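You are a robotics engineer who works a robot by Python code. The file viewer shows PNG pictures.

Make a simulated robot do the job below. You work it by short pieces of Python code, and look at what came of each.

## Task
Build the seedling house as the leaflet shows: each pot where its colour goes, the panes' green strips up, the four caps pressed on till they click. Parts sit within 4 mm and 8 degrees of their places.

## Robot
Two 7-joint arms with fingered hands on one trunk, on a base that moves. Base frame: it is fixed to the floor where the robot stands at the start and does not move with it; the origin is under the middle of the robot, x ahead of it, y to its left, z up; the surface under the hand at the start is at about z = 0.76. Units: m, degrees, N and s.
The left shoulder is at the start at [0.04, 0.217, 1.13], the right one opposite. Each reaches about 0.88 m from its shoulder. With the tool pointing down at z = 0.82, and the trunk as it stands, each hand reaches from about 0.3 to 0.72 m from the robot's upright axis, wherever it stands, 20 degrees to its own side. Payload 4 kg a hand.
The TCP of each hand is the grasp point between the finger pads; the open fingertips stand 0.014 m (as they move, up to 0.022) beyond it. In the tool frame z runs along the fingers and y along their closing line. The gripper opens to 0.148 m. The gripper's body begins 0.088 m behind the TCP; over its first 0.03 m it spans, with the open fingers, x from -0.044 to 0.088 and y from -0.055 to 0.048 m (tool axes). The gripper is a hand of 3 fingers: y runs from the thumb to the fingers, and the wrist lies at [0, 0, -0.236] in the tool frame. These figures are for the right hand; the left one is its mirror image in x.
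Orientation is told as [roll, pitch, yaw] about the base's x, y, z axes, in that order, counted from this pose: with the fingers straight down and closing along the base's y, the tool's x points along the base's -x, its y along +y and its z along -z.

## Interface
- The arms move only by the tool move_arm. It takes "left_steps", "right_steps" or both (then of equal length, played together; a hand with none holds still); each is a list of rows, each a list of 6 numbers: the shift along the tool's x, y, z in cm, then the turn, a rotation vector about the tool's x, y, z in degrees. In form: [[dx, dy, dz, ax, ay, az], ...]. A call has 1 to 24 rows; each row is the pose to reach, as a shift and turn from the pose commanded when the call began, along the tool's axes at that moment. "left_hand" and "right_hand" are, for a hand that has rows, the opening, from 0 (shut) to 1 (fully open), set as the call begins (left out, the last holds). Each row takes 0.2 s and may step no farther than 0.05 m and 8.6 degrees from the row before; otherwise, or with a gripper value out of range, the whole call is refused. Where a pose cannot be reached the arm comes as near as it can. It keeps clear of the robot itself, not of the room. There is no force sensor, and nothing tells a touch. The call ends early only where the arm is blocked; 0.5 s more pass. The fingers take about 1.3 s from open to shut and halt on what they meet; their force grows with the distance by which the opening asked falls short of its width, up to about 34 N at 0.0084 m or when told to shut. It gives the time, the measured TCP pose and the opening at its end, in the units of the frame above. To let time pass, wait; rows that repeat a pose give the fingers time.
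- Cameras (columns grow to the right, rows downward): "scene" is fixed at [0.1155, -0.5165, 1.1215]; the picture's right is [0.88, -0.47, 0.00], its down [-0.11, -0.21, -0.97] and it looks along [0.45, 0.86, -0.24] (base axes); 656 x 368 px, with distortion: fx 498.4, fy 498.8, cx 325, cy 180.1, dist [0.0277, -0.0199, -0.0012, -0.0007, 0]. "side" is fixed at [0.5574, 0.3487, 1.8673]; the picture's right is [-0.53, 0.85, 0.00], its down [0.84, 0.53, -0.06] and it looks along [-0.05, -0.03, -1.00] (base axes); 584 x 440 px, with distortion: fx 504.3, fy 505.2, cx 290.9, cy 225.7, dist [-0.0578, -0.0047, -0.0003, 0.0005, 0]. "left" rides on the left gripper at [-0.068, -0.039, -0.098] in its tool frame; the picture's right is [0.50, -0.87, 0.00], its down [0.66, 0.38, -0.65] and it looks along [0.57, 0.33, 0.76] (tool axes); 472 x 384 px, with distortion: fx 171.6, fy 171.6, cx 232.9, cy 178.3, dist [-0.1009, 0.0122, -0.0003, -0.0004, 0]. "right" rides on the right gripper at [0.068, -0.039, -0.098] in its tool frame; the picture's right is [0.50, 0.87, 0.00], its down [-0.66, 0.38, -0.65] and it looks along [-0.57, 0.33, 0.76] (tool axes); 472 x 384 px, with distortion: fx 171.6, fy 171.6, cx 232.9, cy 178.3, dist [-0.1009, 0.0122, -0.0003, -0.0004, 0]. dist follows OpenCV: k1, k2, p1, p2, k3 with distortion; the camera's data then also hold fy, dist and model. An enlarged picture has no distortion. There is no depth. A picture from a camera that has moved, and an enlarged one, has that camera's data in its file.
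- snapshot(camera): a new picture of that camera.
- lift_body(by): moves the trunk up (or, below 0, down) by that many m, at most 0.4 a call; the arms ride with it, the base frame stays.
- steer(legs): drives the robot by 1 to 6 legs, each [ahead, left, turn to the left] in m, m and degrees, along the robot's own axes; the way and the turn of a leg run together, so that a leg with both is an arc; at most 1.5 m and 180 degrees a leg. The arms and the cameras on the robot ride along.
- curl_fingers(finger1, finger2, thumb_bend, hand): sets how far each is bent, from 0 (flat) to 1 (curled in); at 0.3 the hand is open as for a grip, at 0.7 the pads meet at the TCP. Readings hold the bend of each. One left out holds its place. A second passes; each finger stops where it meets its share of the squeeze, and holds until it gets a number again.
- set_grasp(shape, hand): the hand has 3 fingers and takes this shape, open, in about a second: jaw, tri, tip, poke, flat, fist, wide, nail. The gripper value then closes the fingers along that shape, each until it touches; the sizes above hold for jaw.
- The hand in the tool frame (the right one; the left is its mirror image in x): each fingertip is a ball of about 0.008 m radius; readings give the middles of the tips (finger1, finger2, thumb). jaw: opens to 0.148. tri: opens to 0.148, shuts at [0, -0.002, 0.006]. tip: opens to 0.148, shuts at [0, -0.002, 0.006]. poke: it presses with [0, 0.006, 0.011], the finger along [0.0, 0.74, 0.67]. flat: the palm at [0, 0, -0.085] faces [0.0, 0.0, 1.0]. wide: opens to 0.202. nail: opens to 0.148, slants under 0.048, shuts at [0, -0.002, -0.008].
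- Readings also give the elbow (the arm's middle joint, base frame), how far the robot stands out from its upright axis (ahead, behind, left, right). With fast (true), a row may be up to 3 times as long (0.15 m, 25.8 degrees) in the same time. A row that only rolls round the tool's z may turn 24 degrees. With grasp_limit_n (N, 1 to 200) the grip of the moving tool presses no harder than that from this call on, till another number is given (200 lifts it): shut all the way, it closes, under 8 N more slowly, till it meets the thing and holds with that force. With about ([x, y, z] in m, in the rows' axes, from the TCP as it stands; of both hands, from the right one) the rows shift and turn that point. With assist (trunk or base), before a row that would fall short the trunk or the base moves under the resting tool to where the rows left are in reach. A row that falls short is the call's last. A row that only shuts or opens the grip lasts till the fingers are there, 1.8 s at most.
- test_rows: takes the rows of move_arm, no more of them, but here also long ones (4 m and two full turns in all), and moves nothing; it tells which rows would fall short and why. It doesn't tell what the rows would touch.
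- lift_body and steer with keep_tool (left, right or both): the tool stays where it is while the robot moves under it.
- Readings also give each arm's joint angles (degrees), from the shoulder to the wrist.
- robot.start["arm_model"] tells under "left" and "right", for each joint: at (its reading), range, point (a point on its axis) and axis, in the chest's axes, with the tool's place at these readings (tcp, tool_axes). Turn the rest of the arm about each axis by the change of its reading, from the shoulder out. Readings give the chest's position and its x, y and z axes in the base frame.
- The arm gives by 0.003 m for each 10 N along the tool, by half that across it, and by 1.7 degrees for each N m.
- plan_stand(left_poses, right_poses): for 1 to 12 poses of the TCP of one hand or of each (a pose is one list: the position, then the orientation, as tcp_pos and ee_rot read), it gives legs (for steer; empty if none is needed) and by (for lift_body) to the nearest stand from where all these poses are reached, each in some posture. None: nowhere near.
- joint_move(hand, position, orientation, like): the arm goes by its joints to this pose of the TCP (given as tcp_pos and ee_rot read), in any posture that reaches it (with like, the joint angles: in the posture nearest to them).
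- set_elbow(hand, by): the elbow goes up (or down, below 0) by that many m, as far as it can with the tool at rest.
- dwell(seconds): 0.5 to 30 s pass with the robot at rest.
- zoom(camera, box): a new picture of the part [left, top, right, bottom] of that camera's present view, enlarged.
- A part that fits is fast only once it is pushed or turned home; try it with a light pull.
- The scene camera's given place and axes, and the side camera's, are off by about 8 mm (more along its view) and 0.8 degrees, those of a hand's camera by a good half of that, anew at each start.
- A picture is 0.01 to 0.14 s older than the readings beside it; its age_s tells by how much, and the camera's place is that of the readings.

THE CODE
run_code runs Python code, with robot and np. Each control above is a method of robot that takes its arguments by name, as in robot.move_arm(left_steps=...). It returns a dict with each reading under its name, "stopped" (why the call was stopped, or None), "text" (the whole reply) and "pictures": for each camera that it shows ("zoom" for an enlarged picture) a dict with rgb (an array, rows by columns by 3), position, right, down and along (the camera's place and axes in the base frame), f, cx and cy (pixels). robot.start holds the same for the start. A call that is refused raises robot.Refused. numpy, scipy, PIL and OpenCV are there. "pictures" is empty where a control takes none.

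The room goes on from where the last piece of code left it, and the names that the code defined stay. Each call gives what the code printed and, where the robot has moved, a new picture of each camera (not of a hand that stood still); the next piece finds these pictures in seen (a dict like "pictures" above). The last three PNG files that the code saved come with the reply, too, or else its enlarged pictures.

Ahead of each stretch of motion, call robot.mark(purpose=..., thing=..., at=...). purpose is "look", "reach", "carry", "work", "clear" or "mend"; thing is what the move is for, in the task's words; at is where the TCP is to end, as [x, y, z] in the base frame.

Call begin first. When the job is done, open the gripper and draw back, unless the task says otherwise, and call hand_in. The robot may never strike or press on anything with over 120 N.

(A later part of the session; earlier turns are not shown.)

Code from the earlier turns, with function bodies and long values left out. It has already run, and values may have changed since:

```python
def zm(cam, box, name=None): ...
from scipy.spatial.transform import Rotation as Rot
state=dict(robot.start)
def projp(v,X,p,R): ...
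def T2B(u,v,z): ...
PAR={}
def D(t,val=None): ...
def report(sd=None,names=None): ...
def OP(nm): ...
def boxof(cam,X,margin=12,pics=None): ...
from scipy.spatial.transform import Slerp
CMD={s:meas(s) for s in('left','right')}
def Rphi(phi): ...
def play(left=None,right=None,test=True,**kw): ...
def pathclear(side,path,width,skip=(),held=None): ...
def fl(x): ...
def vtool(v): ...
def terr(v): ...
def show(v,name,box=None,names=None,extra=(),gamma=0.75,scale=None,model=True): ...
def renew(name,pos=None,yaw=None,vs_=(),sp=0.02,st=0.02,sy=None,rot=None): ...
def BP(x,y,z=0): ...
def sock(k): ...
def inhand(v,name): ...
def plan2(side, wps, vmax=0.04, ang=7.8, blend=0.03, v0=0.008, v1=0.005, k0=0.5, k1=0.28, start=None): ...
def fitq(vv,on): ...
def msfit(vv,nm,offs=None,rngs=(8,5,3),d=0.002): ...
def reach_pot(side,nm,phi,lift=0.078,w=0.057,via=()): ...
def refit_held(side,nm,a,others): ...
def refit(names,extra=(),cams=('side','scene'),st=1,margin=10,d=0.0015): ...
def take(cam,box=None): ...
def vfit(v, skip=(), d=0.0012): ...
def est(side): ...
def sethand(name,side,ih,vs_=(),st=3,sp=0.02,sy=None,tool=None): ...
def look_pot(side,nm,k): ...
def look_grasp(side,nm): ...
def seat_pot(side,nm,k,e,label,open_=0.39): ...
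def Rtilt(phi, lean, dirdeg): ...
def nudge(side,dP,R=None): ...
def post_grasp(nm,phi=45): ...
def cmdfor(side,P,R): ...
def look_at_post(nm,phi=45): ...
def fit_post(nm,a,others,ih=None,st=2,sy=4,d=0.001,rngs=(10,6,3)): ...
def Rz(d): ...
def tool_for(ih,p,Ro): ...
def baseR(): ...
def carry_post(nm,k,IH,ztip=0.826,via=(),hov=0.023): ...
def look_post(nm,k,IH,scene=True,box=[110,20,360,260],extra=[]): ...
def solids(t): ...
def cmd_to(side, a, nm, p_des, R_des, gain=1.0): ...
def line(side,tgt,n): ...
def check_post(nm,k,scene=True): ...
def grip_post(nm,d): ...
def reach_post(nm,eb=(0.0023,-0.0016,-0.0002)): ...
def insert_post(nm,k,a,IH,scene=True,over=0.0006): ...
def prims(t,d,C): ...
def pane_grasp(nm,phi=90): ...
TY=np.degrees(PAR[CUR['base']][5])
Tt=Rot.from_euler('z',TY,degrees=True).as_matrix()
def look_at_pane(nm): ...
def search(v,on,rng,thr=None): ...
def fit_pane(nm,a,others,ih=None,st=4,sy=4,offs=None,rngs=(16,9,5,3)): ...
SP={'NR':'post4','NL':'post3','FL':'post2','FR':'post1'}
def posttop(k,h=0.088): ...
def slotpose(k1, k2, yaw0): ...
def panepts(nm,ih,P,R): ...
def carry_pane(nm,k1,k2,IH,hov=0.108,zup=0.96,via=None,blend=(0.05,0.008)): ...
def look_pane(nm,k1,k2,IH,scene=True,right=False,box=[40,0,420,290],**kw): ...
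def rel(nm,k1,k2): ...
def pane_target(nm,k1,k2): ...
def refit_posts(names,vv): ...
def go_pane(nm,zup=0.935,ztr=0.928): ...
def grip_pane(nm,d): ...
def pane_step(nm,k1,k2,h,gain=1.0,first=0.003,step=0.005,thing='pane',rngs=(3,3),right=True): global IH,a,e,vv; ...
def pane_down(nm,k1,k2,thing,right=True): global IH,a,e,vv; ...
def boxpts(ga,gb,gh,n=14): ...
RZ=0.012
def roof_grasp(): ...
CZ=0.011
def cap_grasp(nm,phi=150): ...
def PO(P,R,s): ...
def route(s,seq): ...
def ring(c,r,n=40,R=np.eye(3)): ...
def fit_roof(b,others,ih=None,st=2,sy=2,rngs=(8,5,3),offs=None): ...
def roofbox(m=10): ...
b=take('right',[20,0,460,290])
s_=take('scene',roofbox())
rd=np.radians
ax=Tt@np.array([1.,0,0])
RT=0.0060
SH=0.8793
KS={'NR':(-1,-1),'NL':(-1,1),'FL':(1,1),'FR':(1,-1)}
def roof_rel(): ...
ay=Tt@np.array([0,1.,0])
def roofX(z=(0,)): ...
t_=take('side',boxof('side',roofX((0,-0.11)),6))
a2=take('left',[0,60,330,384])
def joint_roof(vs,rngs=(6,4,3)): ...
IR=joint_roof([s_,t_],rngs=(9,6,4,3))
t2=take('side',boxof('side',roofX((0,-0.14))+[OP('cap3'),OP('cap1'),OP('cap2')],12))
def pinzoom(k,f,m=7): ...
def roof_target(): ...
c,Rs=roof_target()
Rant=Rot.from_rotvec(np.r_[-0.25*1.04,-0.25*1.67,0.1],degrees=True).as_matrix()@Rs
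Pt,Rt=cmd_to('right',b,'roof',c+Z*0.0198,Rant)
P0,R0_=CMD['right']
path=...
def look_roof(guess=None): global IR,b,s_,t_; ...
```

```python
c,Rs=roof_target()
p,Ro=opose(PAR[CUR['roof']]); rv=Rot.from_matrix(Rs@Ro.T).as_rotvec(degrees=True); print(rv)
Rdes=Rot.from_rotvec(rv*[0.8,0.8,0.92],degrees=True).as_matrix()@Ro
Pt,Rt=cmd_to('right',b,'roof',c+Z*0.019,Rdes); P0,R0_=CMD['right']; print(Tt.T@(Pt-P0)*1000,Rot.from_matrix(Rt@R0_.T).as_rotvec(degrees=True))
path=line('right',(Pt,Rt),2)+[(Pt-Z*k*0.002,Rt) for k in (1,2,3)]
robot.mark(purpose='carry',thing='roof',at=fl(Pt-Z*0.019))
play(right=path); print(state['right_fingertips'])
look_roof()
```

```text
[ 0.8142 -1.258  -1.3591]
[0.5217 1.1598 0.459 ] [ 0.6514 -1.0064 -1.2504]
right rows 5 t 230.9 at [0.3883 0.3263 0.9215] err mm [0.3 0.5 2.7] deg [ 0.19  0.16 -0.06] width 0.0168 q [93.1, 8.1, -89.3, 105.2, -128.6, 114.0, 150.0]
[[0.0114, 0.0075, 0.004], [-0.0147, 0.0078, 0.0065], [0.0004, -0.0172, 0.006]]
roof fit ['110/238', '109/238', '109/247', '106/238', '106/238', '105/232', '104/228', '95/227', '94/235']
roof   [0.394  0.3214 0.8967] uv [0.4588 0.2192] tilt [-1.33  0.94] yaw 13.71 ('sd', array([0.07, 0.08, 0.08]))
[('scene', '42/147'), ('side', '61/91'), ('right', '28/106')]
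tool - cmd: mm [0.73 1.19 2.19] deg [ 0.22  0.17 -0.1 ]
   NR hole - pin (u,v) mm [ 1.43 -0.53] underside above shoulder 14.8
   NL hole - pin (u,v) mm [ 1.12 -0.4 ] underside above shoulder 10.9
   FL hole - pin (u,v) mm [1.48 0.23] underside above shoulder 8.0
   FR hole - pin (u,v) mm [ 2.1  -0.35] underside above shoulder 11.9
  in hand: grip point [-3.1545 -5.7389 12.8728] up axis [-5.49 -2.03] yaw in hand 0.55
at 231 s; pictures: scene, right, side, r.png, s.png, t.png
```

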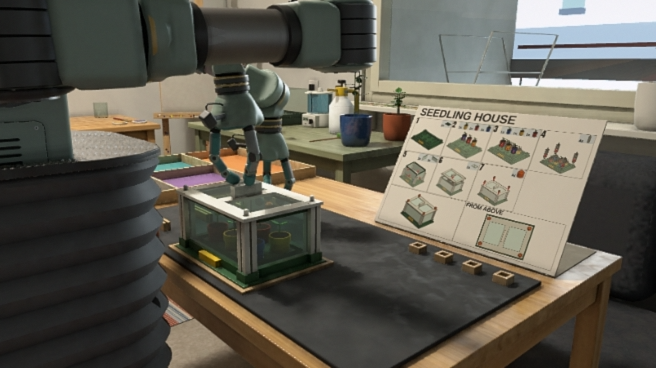

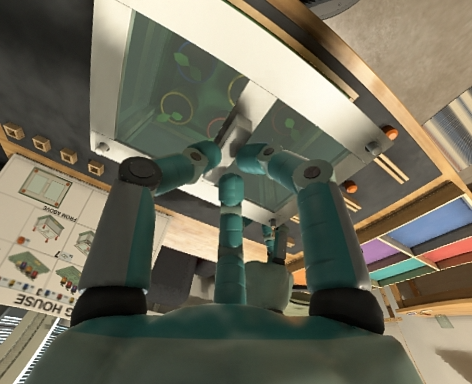

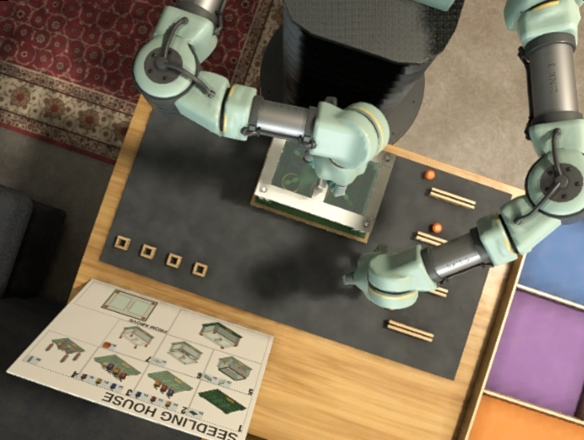

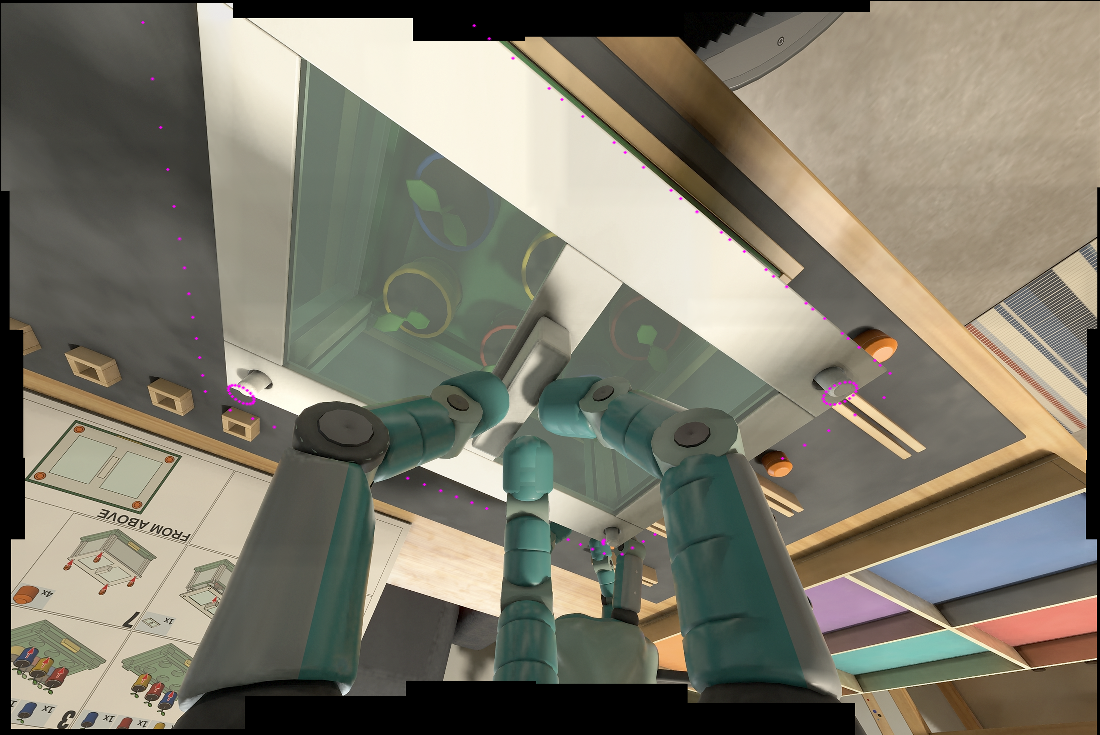

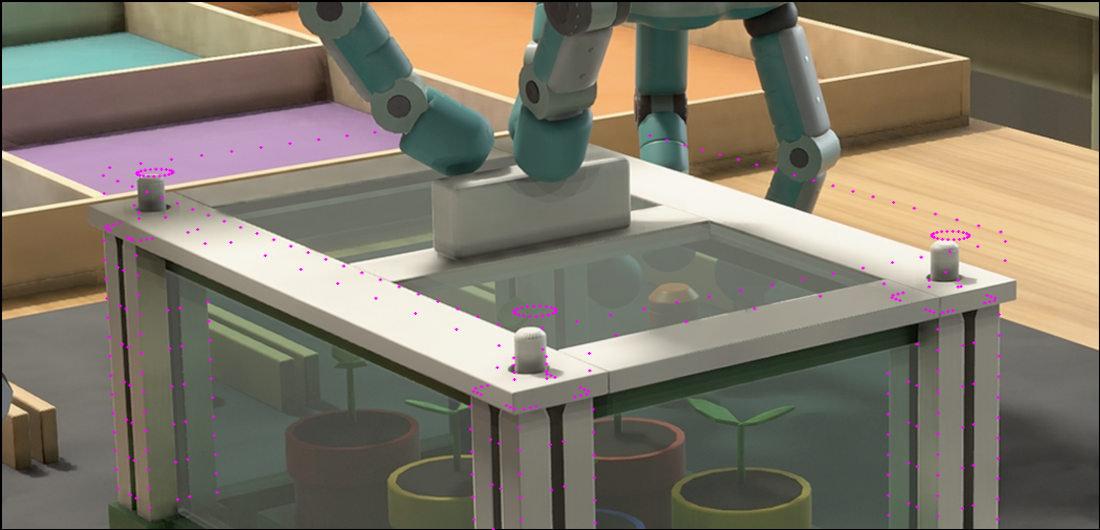

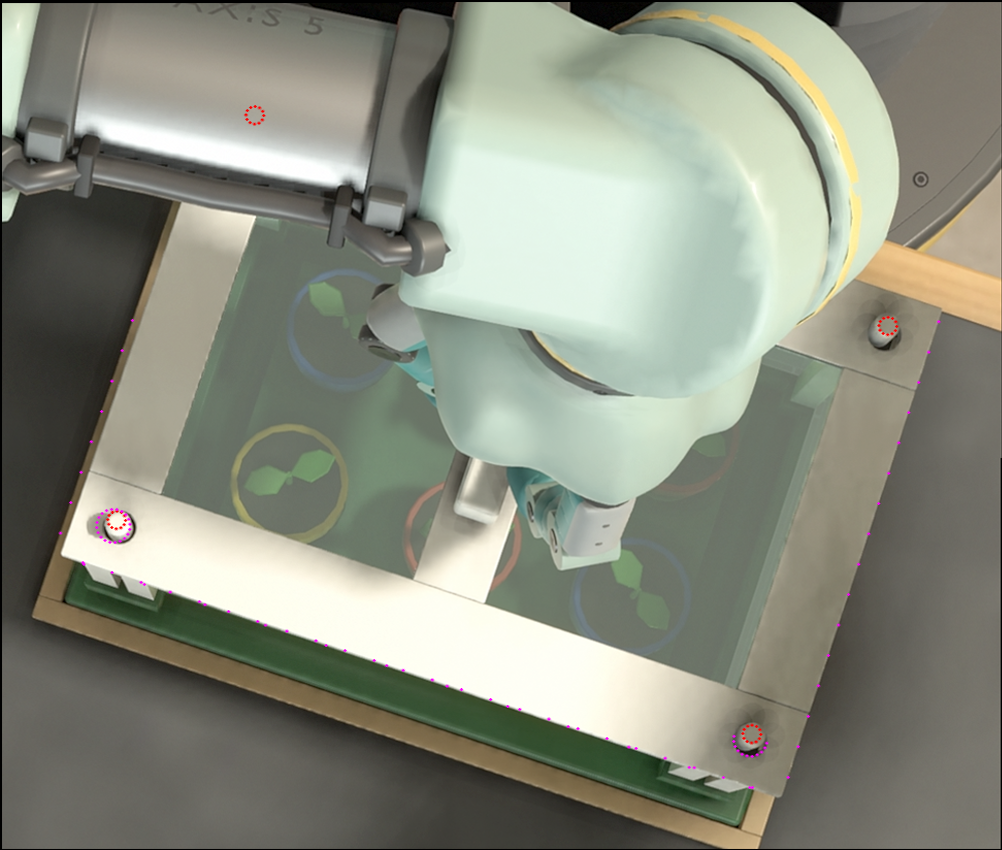

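```python
c,Rs=roof_target()
renew('roof',c,TY,vs_=[b,s_,t_],st=2,sy=2,sp=0.003,rot=np.zeros(2))
sd=msfit([s_,t_],'roof',d=0.0012,rngs=(8,5,3))
IR=joint_roof([s_,t_],rngs=(8,5,3))
show(s_,'s.png',None,['roof','post1','post2','post3','post4'])
zm('scene',[170,170,340,300],'z1.png')
```

```text
roof fit ['144/178', '144/178', '144/178', '144/178', '144/178', '144/178', '144/178']
roof   [0.3927 0.3223 0.885 ] uv [0.4578 0.2203] tilt [ 0.02 -0.09] yaw 13.55 ('sd', array([0.05, 0.07, 0.05]))
[('scene', '81/99'), ('side', '60/80'), ('right', '57/63')]
tool - cmd: mm [0.69 1.42 2.04] deg [ 0.22  0.16 -0.09]
   NR hole - pin (u,v) mm [0.23 0.92] underside above shoulder -0.4
   NL hole - pin (u,v) mm [0.55 1.08] underside above shoulder -0.4
   FL hole - pin (u,v) mm [0.93 1.36] underside above shoulder -0.2
   FR hole - pin (u,v) mm [0.92 0.75] underside above shoulder -0.2
  in hand: grip point [-0.9907 -4.4043 24.2104] up axis [-4.2  -3.12] yaw in hand 0.29
at 231 s; pictures: s.png, z1.png
```

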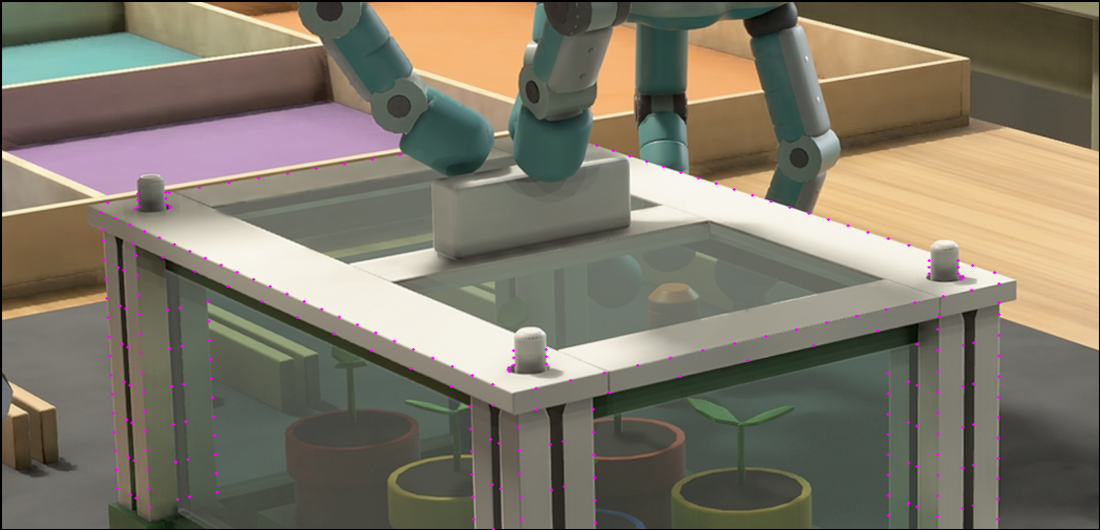

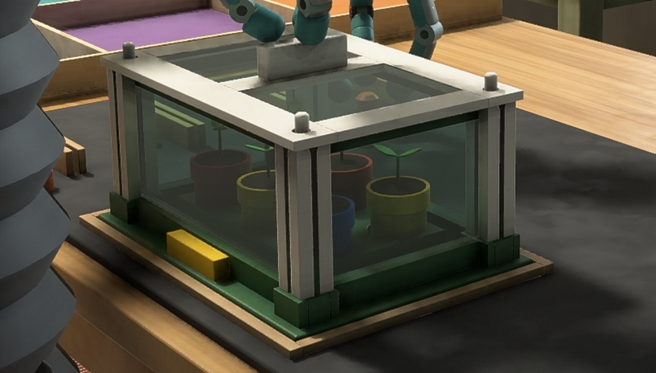

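```python
a=take('left',[40,0,420,290]); vfit(a,['roof']); terr(a)
def to_cap(nm,a,phi=150,off=np.zeros(3)):
    P,R=vtool(a); Pg,Rg=cap_grasp(nm,phi); d=Pg+off-P; rv=Rot.from_matrix(Rg@R.T).as_rotvec()
    print('to grasp',Tt.T@d*1000,np.degrees(rv),'fit',fitq([a],CUR[nm])); return d,Rot.from_rotvec(rv*0.7).as_matrix()@CMD['left'][1]
d,Rn=to_cap('cap3',a)
P0,R0_=CMD['left']; Pe=P0+d*[0.8,0.8,1]+Z*0.0005
pl=plan2('left',[(np.r_[Pe[:2],P0[2]-0.012],Rn),(Pe,Rn)],blend=0.003,v0=0.004,k0=0.4,v1=0.002,k1=0.3,vmax=0.012)
P0,R0_=CMD['right']
pr=plan2('right',[(P0+Z*0.055,R0_),(T2B(0.49,-0.09,0.975),Rphi(15))],blend=0.03,v0=0.006,k0=0.6,v1=0.01,k1=0.5,vmax=0.042)
print(len(pl),len(pr),pathclear('left',pl,0.033,['mat','cap3']),pathclear('right',pr[1:],0.044,['mat']))
robot.mark(purpose='reach',thing='first cap (left hand); right hand clears the roof',at=fl(Pe))
play(left=pl,right=pr,right_hand=0.3)
a=take('left',[90,20,380,270]); vfit(a,['roof']); terr(a); d,Rn=to_cap('cap3',a)
show(a,'a.png',None,['cap3','cap4'])
```

```text
view fit ['200/295', '200/294', '200/295', '159/293', '151/296'] sd [0.11 0.1  0.07]
tool - cmd: mm [0.14 0.37 0.11] deg [-0.2   0.18  0.06]
to grasp [  0.1096   0.2096 -40.9122] [ 0.0809 -0.2404 -0.1549] fit (np.float64(40.18418690216102), 62)
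8 12 (0.0292, 'roof') (0.0172, 'roof')
left rows 12 t 234.6 at [0.507  0.5079 0.7847] err mm [0.5 0.2 0.5] deg [-0.3   0.41  0.15] width 0.0328 q [95.2, 23.3, -123.1, 74.6, 124.1, -73.4, -53.0]
right rows 12 t 234.6 at [0.4981 0.0275 0.9769] err mm [ 0.7 -0.9  1.9] deg [ 0.2   0.03 -0.29] width 0.0441 q [103.7, 54.7, -94.9, 109.7, -117.1, 113.0, 93.2]
view fit ['93/144', '87/143', '83/137', '79/137', '60/124'] sd [0.2  0.14 0.11]
tool - cmd: mm [-0.24  0.16  0.73] deg [-0.24  0.29  0.18]
to grasp [ 0.4437  0.1599 -1.1196] [ 0.0623 -0.1787 -0.1718] fit (np.float64(35.19090282547089), 58)
at 235 s; pictures: scene, right, left, side, a.png
```

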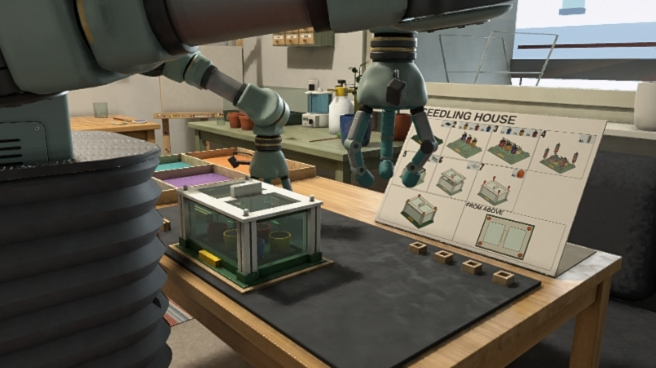

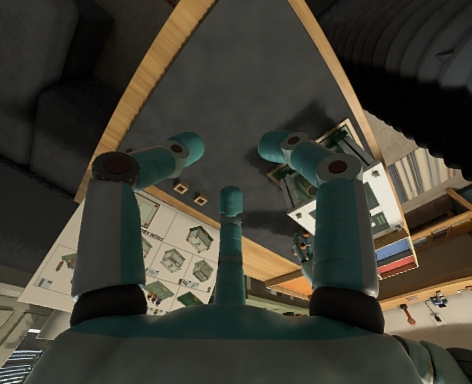

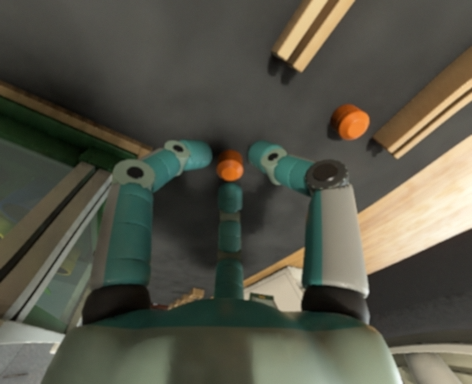

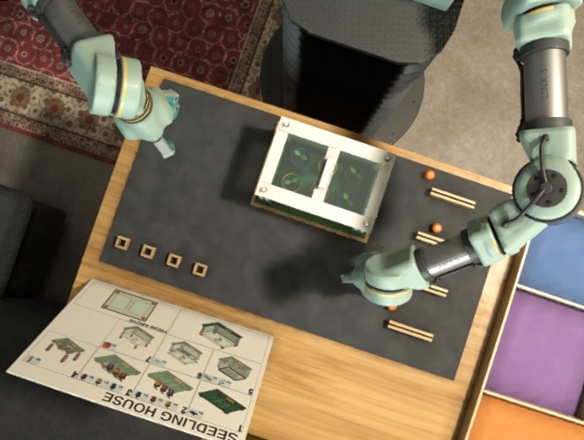

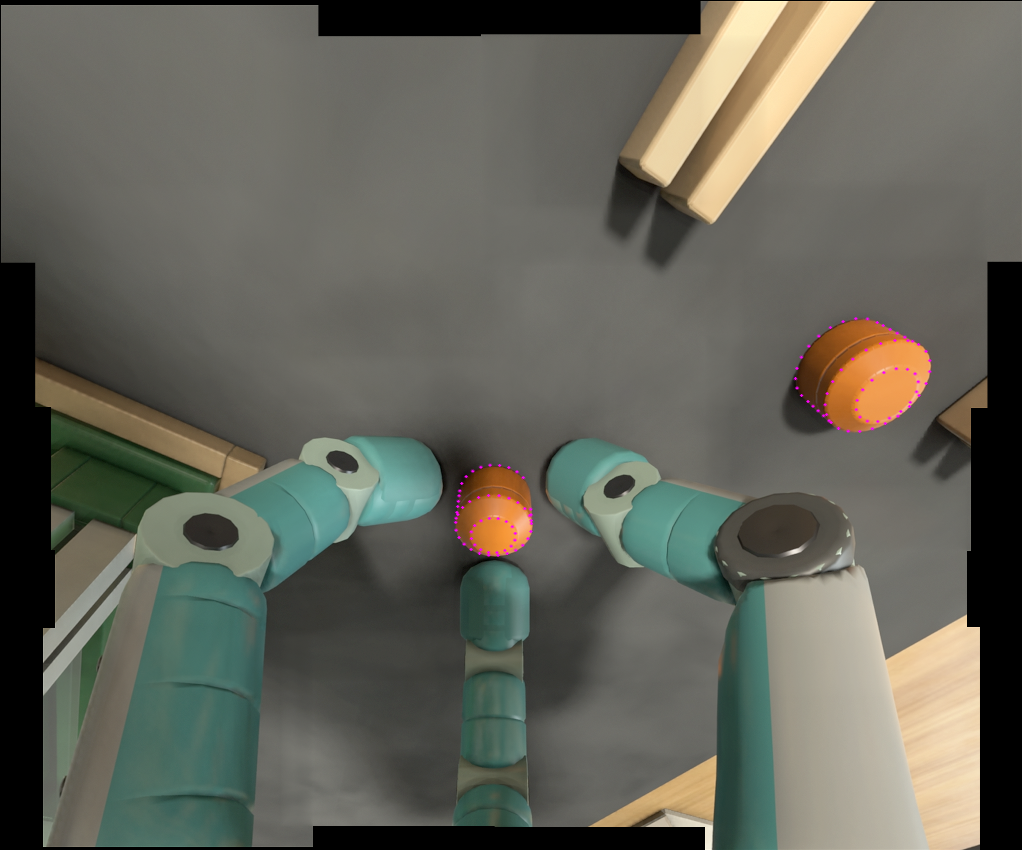

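```python
P0,R0_=CMD['left']; Pe=P0+d*[0.6,0.6,1.2]
play(left=[(Pe,R0_)]*3,left_hand=0.10,grasp_limit_n=200); print(state['left_fingertips'],state['left_bend'])
def fit_cap(nm,a,others,ih=None,st=4,rngs=(10,6,3),d=0.001):
    vv=[a]+others
    if ih is None: renew(nm,vs_=vv,st=st,sp=0.003,rot=PAR[CUR[nm]][3:5])
    else: sethand(nm,a.cam,ih,vs_=vv,st=st,sp=0.003,tool=vtool(a))
    sd=msfit(vv,nm,d=d,rngs=rngs); report(sd,[nm]); ih=inhand(a,nm)
    print('  sd ang',np.degrees(sd[CUR[nm]][3:5]).round(2),'in hand: grip point',(ih[0]+ih[1][:,2]*CZ)*1000,'axis',np.degrees(ih[1][:2,2]).round(2)); return ih
a=take('left',[90,20,380,270]); vfit(a,['roof','cap3']); terr(a)
IC=fit_cap('cap3',a,[])
z=take('left',[190,125,270,205]); renew('cap3',vs_=[a],st=4,sp=0.003,rot=PAR[CUR['cap3']][3:5])
show(a,'a.png',None,['cap3','cap4']); zm('left',[185,120,275,210],'z1.png')
```

```text
left rows 3 t 235.8 at [0.5072 0.5083 0.7838] err mm [0.5 0.5 1. ] deg [-0.27  0.34  0.17] width 0.0175 q [95.0, 23.4, -123.1, 74.6, 123.9, -73.2, -53.0]
[[-0.0132, 0.0078, 0.005], [0.0129, 0.0074, 0.0046], [-0.0006, -0.0141, 0.0053]] [0.67, 0.67, 0.66]
view fit ['80/120', '62/119', '44/113', '31/113', '30/114'] sd [0.19 0.19 0.09]
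tool - cmd: mm [-0.9   0.24  0.76] deg [-0.36  0.33  0.15]
cap3 fit ['16/22', '16/22', '16/22', '16/22', '14/19', '14/19', '6/10']
cap3   [0.5065 0.5081 0.7692] uv [0.6123 0.3739] tilt [-0.55 -1.35] yaw 0.00 ('sd', array([0.63, 0.69, 0.92]))
  sd ang [1.4  1.66] in hand: grip point [ 0.4026 -0.1962  3.4691] axis [-1.62  0.09]
at 236 s; pictures: scene, left, side, a.png, z1.png
```

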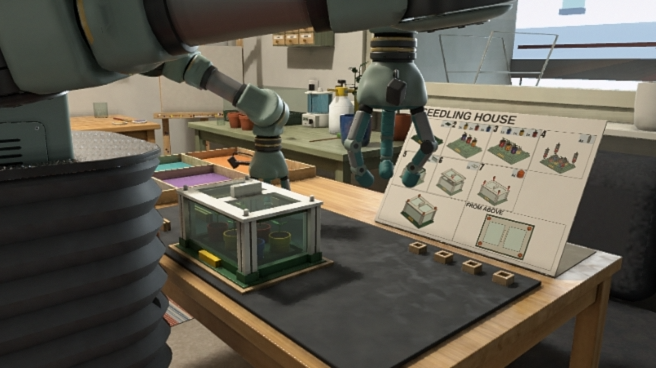

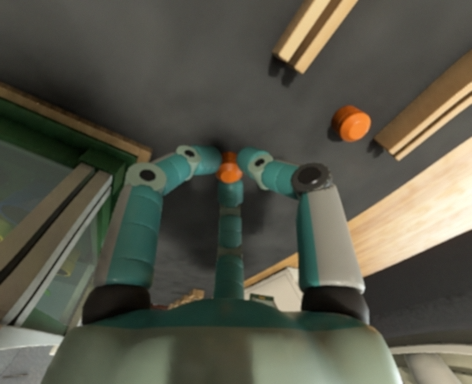

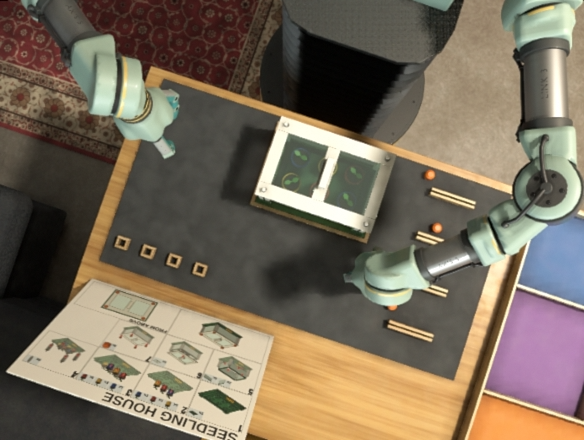

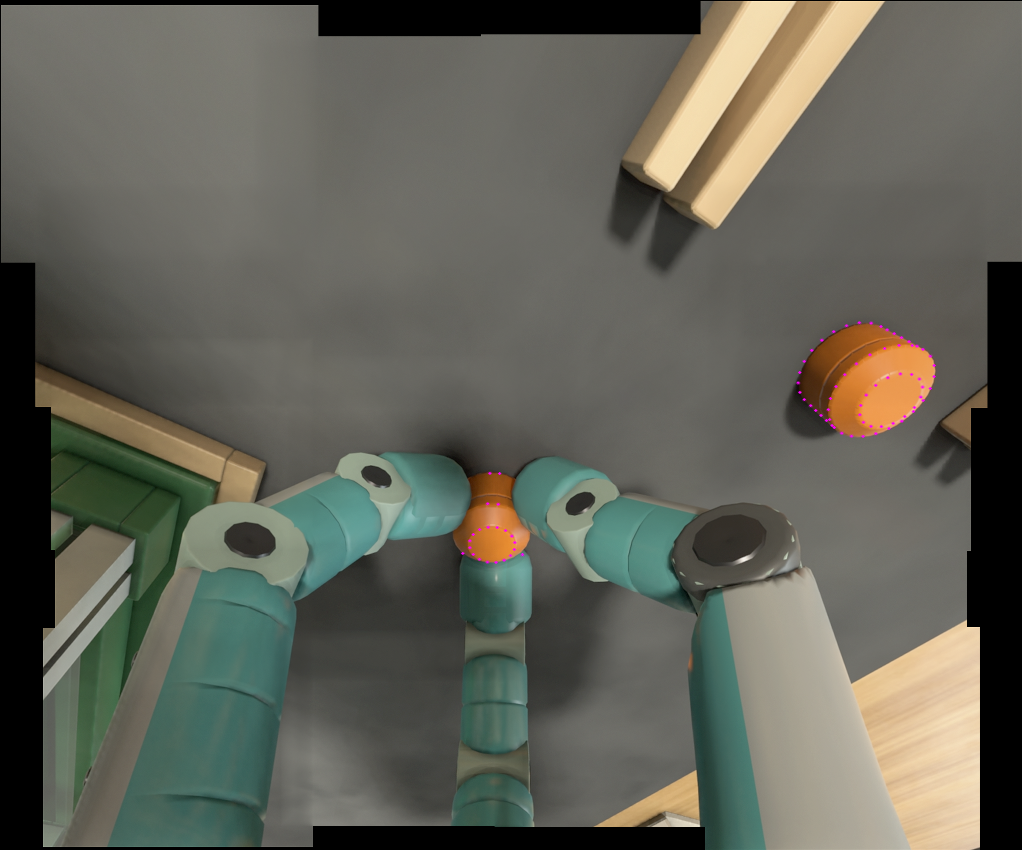

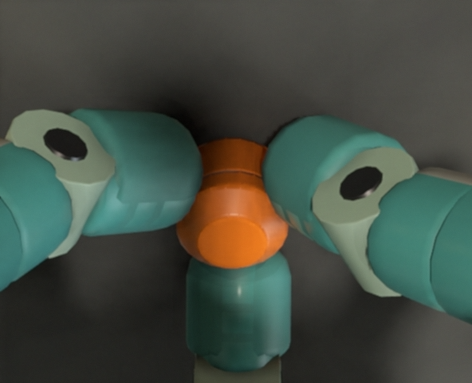

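```python
PT=0.1040   # pin top above the post's foot line
def pinbox(k,cam='scene',m=10): return boxof(cam,[posttop(k,0.07),posttop(k,0.15)],m)
s_=take('scene',boxof('scene',[posttop(k,h) for k in SP for h in (0.12,-0.01)],14)); t_=take('side',boxof('side',roofX((0,-0.11)),6))
k0={k:posttop(k,0.1).copy() for k in SP}
refit_posts(['post1','post2','post3','post4'],[s_,t_])
for k in SP: print(k,'top moved',Tt.T@(posttop(k,0.1)-k0[k])*1000,'vs socket',Tt.T@(posttop(k,0.1)-sock(k))*1000)
show(t_,'t.png',None,['roof'],extra=[(projp(t_,ring(posttop(k,PT),0.0028,12),*vpose(t_)),(255,0,0)) for k in KS])
def carry_cap(nm,k,IC,hov=0.010,zup=0.94,via=None,phi=150):
    P0,Rc_=CMD['left']; ih=(IC[0],IC[1]); R=Rphi(phi)
    tilt=Rot.align_vectors([Z],[R@IC[1][:,2]])[0]; R=Rot.from_rotvec(tilt.as_rotvec()*0.5).as_matrix()@R
    P=posttop(k,PT)+Z*hov-R@IC[0]; Pt,Rt=cmdfor('left',P,R)
    wps=[(np.r_[P0[:2],zup],Rc_)]+(via or [])+[(np.r_[Pt[:2],zup],Rt),(Pt,Rt)]
    path=plan2('left',wps,blend=[0.04]+[0.04]*len(via or [])+[0.015],v0=0.007,k0=0.5,v1=0.005,k1=0.33,vmax=0.042)
    print('rows',len(path),[pathclear('left',[p],0.018,[nm,'mat']) for p in path]); return path,Pt
path,tg=carry_cap('cap3','FR',IC)
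print([(Tt.T@p[0]).round(3).tolist() for p in path])
```

```text
post1 fit ['67/72']
post1  [0.4834 0.2358 0.7915] uv [0.5254 0.1148] tilt [ 0.4  -0.19] yaw 13.49 ('sd', array([0.63, 1.28, 1.5 ]))
post2 fit ['5/6']
post2  [0.434  0.4397 0.7914] uv [0.5257 0.3246] tilt [ 0.35 -0.08] yaw 13.29 ('sd', array([1.38, 1.49, 1.5 ]))
post3 fit ['67/77']
post3  [0.3016 0.4076 0.7912] uv [0.3894 0.3247] tilt [ 0.12 -0.07] yaw 12.60 ('sd', array([0.3 , 1.33, 1.5 ]))
post4 fit ['77/82']
post4  [0.3514 0.2037 0.7913] uv [0.3896 0.1149] tilt [0.09 0.01] yaw 14.59 ('sd', array([0.43, 1.27, 1.5 ]))
NR top moved [0.3263 0.318  0.0015] vs socket [  0.5426   0.2687 100.4384]
NL top moved [-0.1113  0.0065  0.0003] vs socket [  0.2345  -0.2944 100.364 ]
FL top moved [0.1714 0.0413 0.0008] vs socket [  0.0941  -0.8327 100.4837]
FR top moved [ 0.1806 -0.0453  0.0008] vs socket [ -0.3364  -0.2202 100.5854]
rows 16 [(0.0295, 'roof'), (0.0331, 'roof'), (0.031, 'roof'), (0.0343, 'roof'), (0.0524, 'roof'), (0.0556, 'roof'), (0.0477, 'roof'), (0.0415, 'roof'), (0.0383, 'roof'), (0.038, 'roof'), (0.0381, 'roof'), (0.0309, 'post1'), (0.0291, 'post1'), (0.0253, 'post1'), (0.0178, 'post1'), (0.0126, 'post1')]
[[0.612, 0.374, 0.792], [0.612, 0.374, 0.807], [0.612, 0.374, 0.832], [0.612, 0.374, 0.87], [0.612, 0.373, 0.912], [0.603, 0.346, 0.939], [0.59, 0.306, 0.94], [0.576, 0.266, 0.94], [0.562, 0.227, 0.94], [0.549, 0.188, 0.94], [0.54, 0.159, 0.94], [0.532, 0.138, 0.94], [0.527, 0.123, 0.94], [0.524, 0.114, 0.935], [0.524, 0.114, 0.927], [0.524, 0.114, 0.921]]
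at 236 s; pictures: t.png
```

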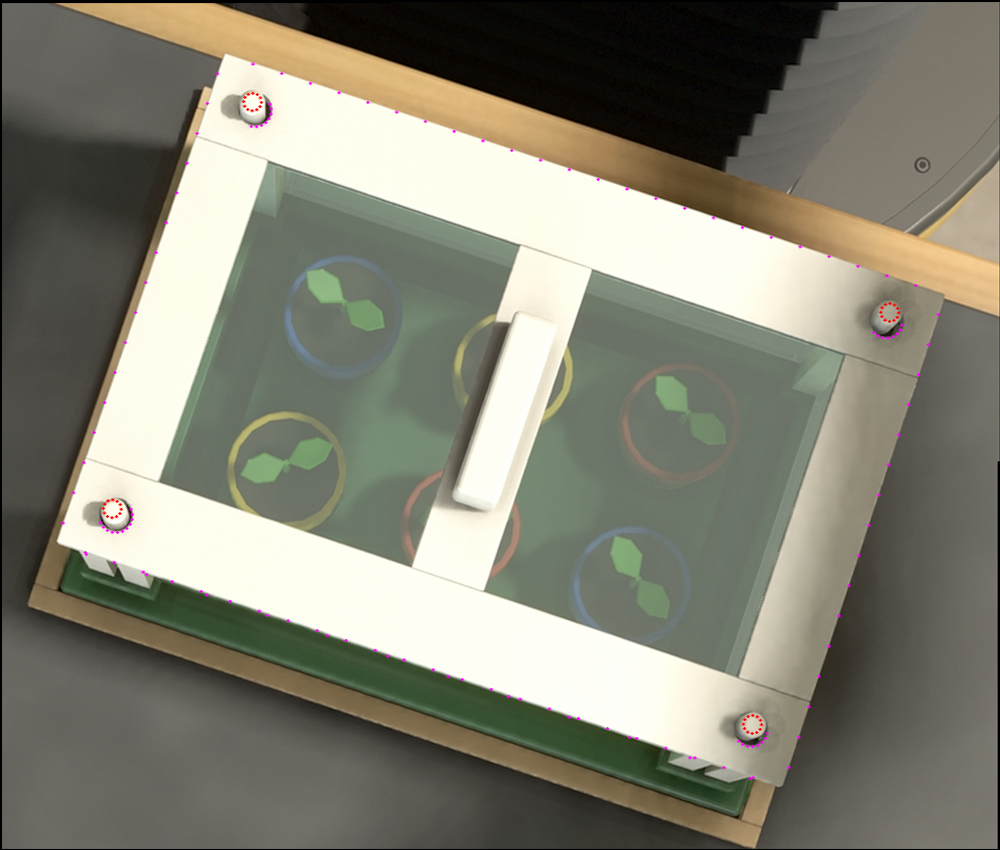

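```python
robot.mark(purpose='carry',thing='first cap',at=fl(tg-Z*0.02))
play(left=path); print(state['left_fingertips'])
def cap_rel(nm,k):
    p,Ro=opose(PAR[CUR[nm]]); q=posttop(k,PT); pr,Rr=opose(PAR[CUR['roof']])
    zr=(pr+Rr@[KS[k][0]*D('roof')['ha'],KS[k][1]*D('roof')['hb'],0])[2]
    print('  cap - pin (u,v) mm',(Tt.T@(p-q))[:2].round(5)*1000,'bottom above pin top %.1f, above roof %.1f'%((p[2]-q[2])*1000,(p[2]-zr)*1000),'tilt',np.degrees(Tt.T@Ro[:,2])[:2].round(1))
def look_cap(nm,k,rngs=(10,6,3),st=4):
    global IC,a,s_
    sethand(nm,'left',IC); a=take('left',[60,0,400,270]); s_=take('scene',pinbox(k))
    vfit(a,[nm]); terr(a); IC=fit_cap(nm,a,[s_],IC,rngs=rngs,st=st); cap_rel(nm,k)
    show(a,'a.png',None,[nm,'roof',SP[k]]); show(s_,'s.png',None,[nm,'roof',SP[k]]); zm('left',[185,105,275,195],'z1.png')
look_cap('cap3','FR')
```

```text
left rows 16 t 239.6 at [0.481  0.2362 0.9234] err mm [-1.3  1.7  2.7] deg [-0.58  0.04  0.13] width 0.0189 q [110.1, -4.4, -116.9, 78.1, 141.4, -82.1, -24.3]
[[-0.0132, 0.0078, 0.005], [0.0125, 0.0077, 0.005], [-0.0006, -0.0141, 0.0053]]
view fit ['56/72', '55/72', '46/73', '43/72', '38/72'] sd [0.15 0.12 0.16]
tool - cmd: mm [-1.99  0.33  3.38] deg [-0.48  0.04  0.1 ]
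cap3 fit ['23/38', '23/38', '23/38', '23/37', '23/39', '22/38', '22/36']
cap3   [0.48   0.2341 0.9097] uv [0.5217 0.114 ] tilt [-1.2   1.78] yaw 0.05 ('sd', array([0.43, 0.44, 0.17]))
  sd ang [1.32 1.43] in hand: grip point [0.1726 0.4244 3.4475] axis [ 0.58 -1.23]
  cap - pin (u,v) mm [-3.24 -0.26] bottom above pin top 14.2, above roof 24.6 tilt [2.  0.7]
at 240 s; pictures: scene, left, side, a.png, s.png, z1.png
```

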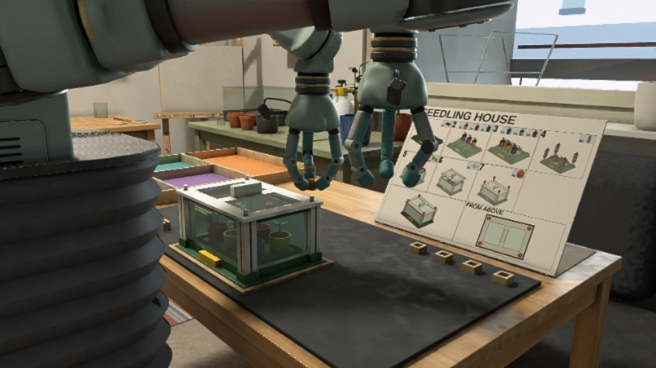

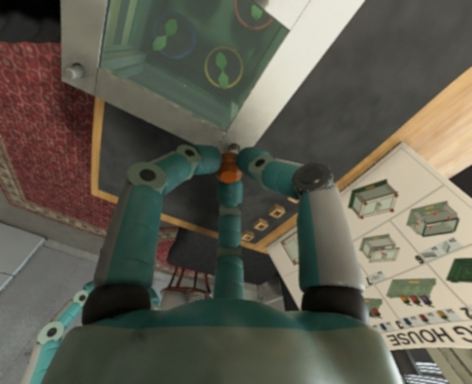

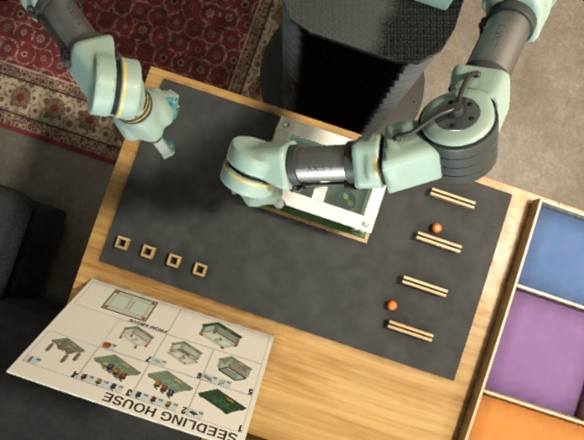

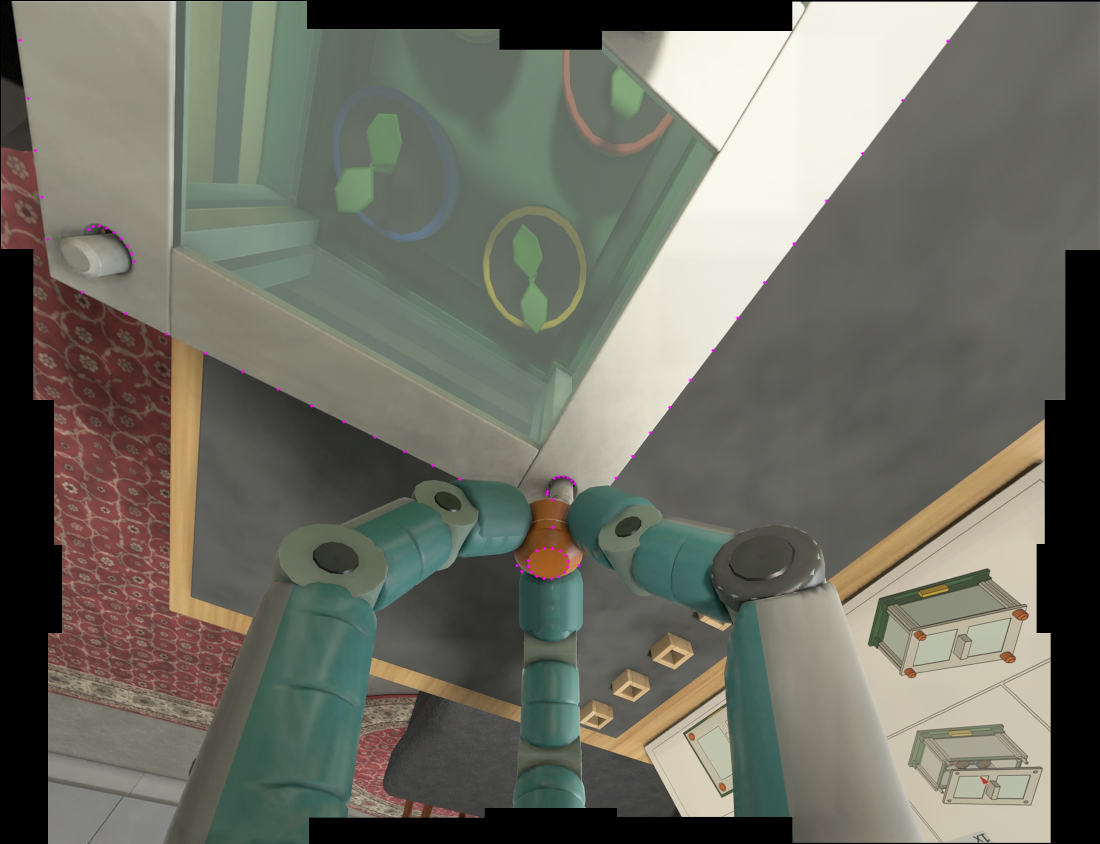

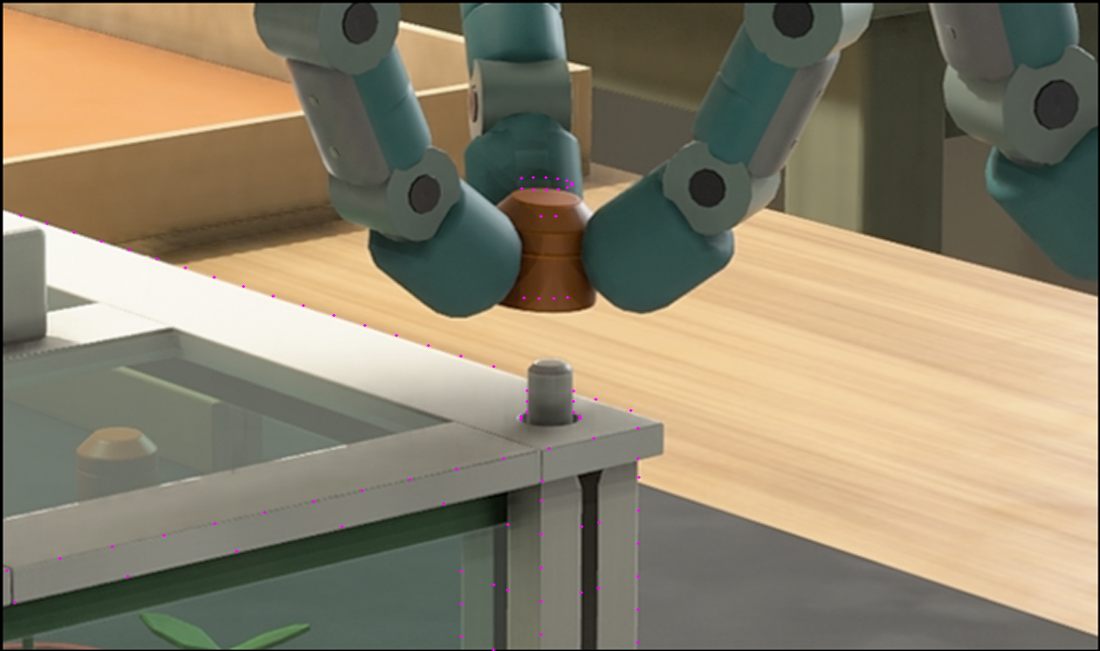

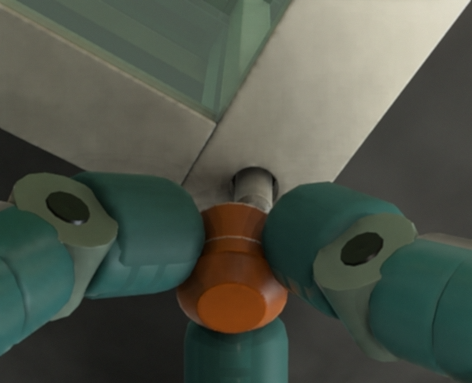

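```python
def cap_seg(v,nm,rad=0.016):
    # orange pixels near the cap
    p,Ro=opose(PAR[CUR[nm]]); c=p+Ro[:,2]*0.009; Cw,Rc=vpose(v); q=projp(v,np.array([c,c+Rc[:,0]*rad]),Cw,Rc); return q[0],np.linalg.norm(q[1]-q[0])
def fit_cap(nm,a,others,ih=None,st=4,rngs=(10,6,3),d=0.001):
    vv=[a]+others
    if ih is None: renew(nm,vs_=vv,st=st,sp=0.003,rot=PAR[CUR[nm]][3:5])
    else: sethand(nm,a.cam,ih,vs_=vv,st=st,sp=0.003,tool=vtool(a))
    ray=OP(nm)-vpose(a)[0]; ray/=np.linalg.norm(ray)
    offs=[np.r_[ray*t,0,0,0] for t in(0,0.0015,0.003,-0.0015,-0.003)]+[np.r_[0,0,t,0,0,0] for t in(0.0015,-0.0015)]
    sd=msfit(vv,nm,offs=offs,rngs=rngs); report(sd,[nm]); ih=inhand(a,nm)
    print('  sd ang',np.degrees(sd[CUR[nm]][3:5]).round(2),'in hand: grip point',(ih[0]+ih[1][:,2]*CZ)*1000,'axis',np.degrees(ih[1][:2,2]).round(2)); return ih
IC=fit_cap('cap3',a,[s_],IC,rngs=(6,4,3)); cap_rel('cap3','FR')
def capwire(nm):
    p,Ro=opose(PAR[CUR[nm]]); d=D('cap'); return np.vstack([ring(p,d['r'],48,Ro),ring(p+Ro[:,2]*d['hs'],d['r'],48,Ro),ring(p+Ro[:,2]*d['h'],d['rt'],30,Ro)])
def pinwire(k): return np.vstack([ring(posttop(k,PT),0.0028,16),ring(posttop(k,PT-0.0015),0.004,20),ring(posttop(k,0.094),0.004,20)])
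def capshow(v,nm,k,f,m=0.03):
    Cw,Rc=vpose(v); c=(OP(nm)+Z*0.009+posttop(k,0.097))/2; q=projp(v,np.array([c,c+Rc[:,0]*m]),Cw,Rc); h=np.linalg.norm(q[1]-q[0])
    box=[int(q[0][0]-h*1.2),int(q[0][1]-h),int(q[0][0]+h*1.2),int(q[0][1]+h)]
    show(v,f,box,[],extra=[(projp(v,capwire(nm),Cw,Rc),(255,0,255)),(projp(v,pinwire(k),Cw,Rc),(0,255,0))],gamma=0.6)
capshow(s_,'cap3','FR','s.png'); capshow(a,'cap3','FR','a.png')
```

```text
cap3 fit ['29/41', '28/40', '23/37', '22/42', '20/25', '20/25', '19/24']
cap3   [0.4784 0.2351 0.9114] uv [0.5205 0.1153] tilt [-1.27  3.78] yaw 0.05 ('sd', array([0.37, 0.39, 0.17]))
  sd ang [1.1  1.21] in hand: grip point [-1.2339 -0.2479  1.8018] axis [ 2.47 -1.85]
  cap - pin (u,v) mm [-4.47  1.1 ] bottom above pin top 15.9, above roof 26.2 tilt [4.  0.3]
at 240 s; pictures: s.png, a.png
```

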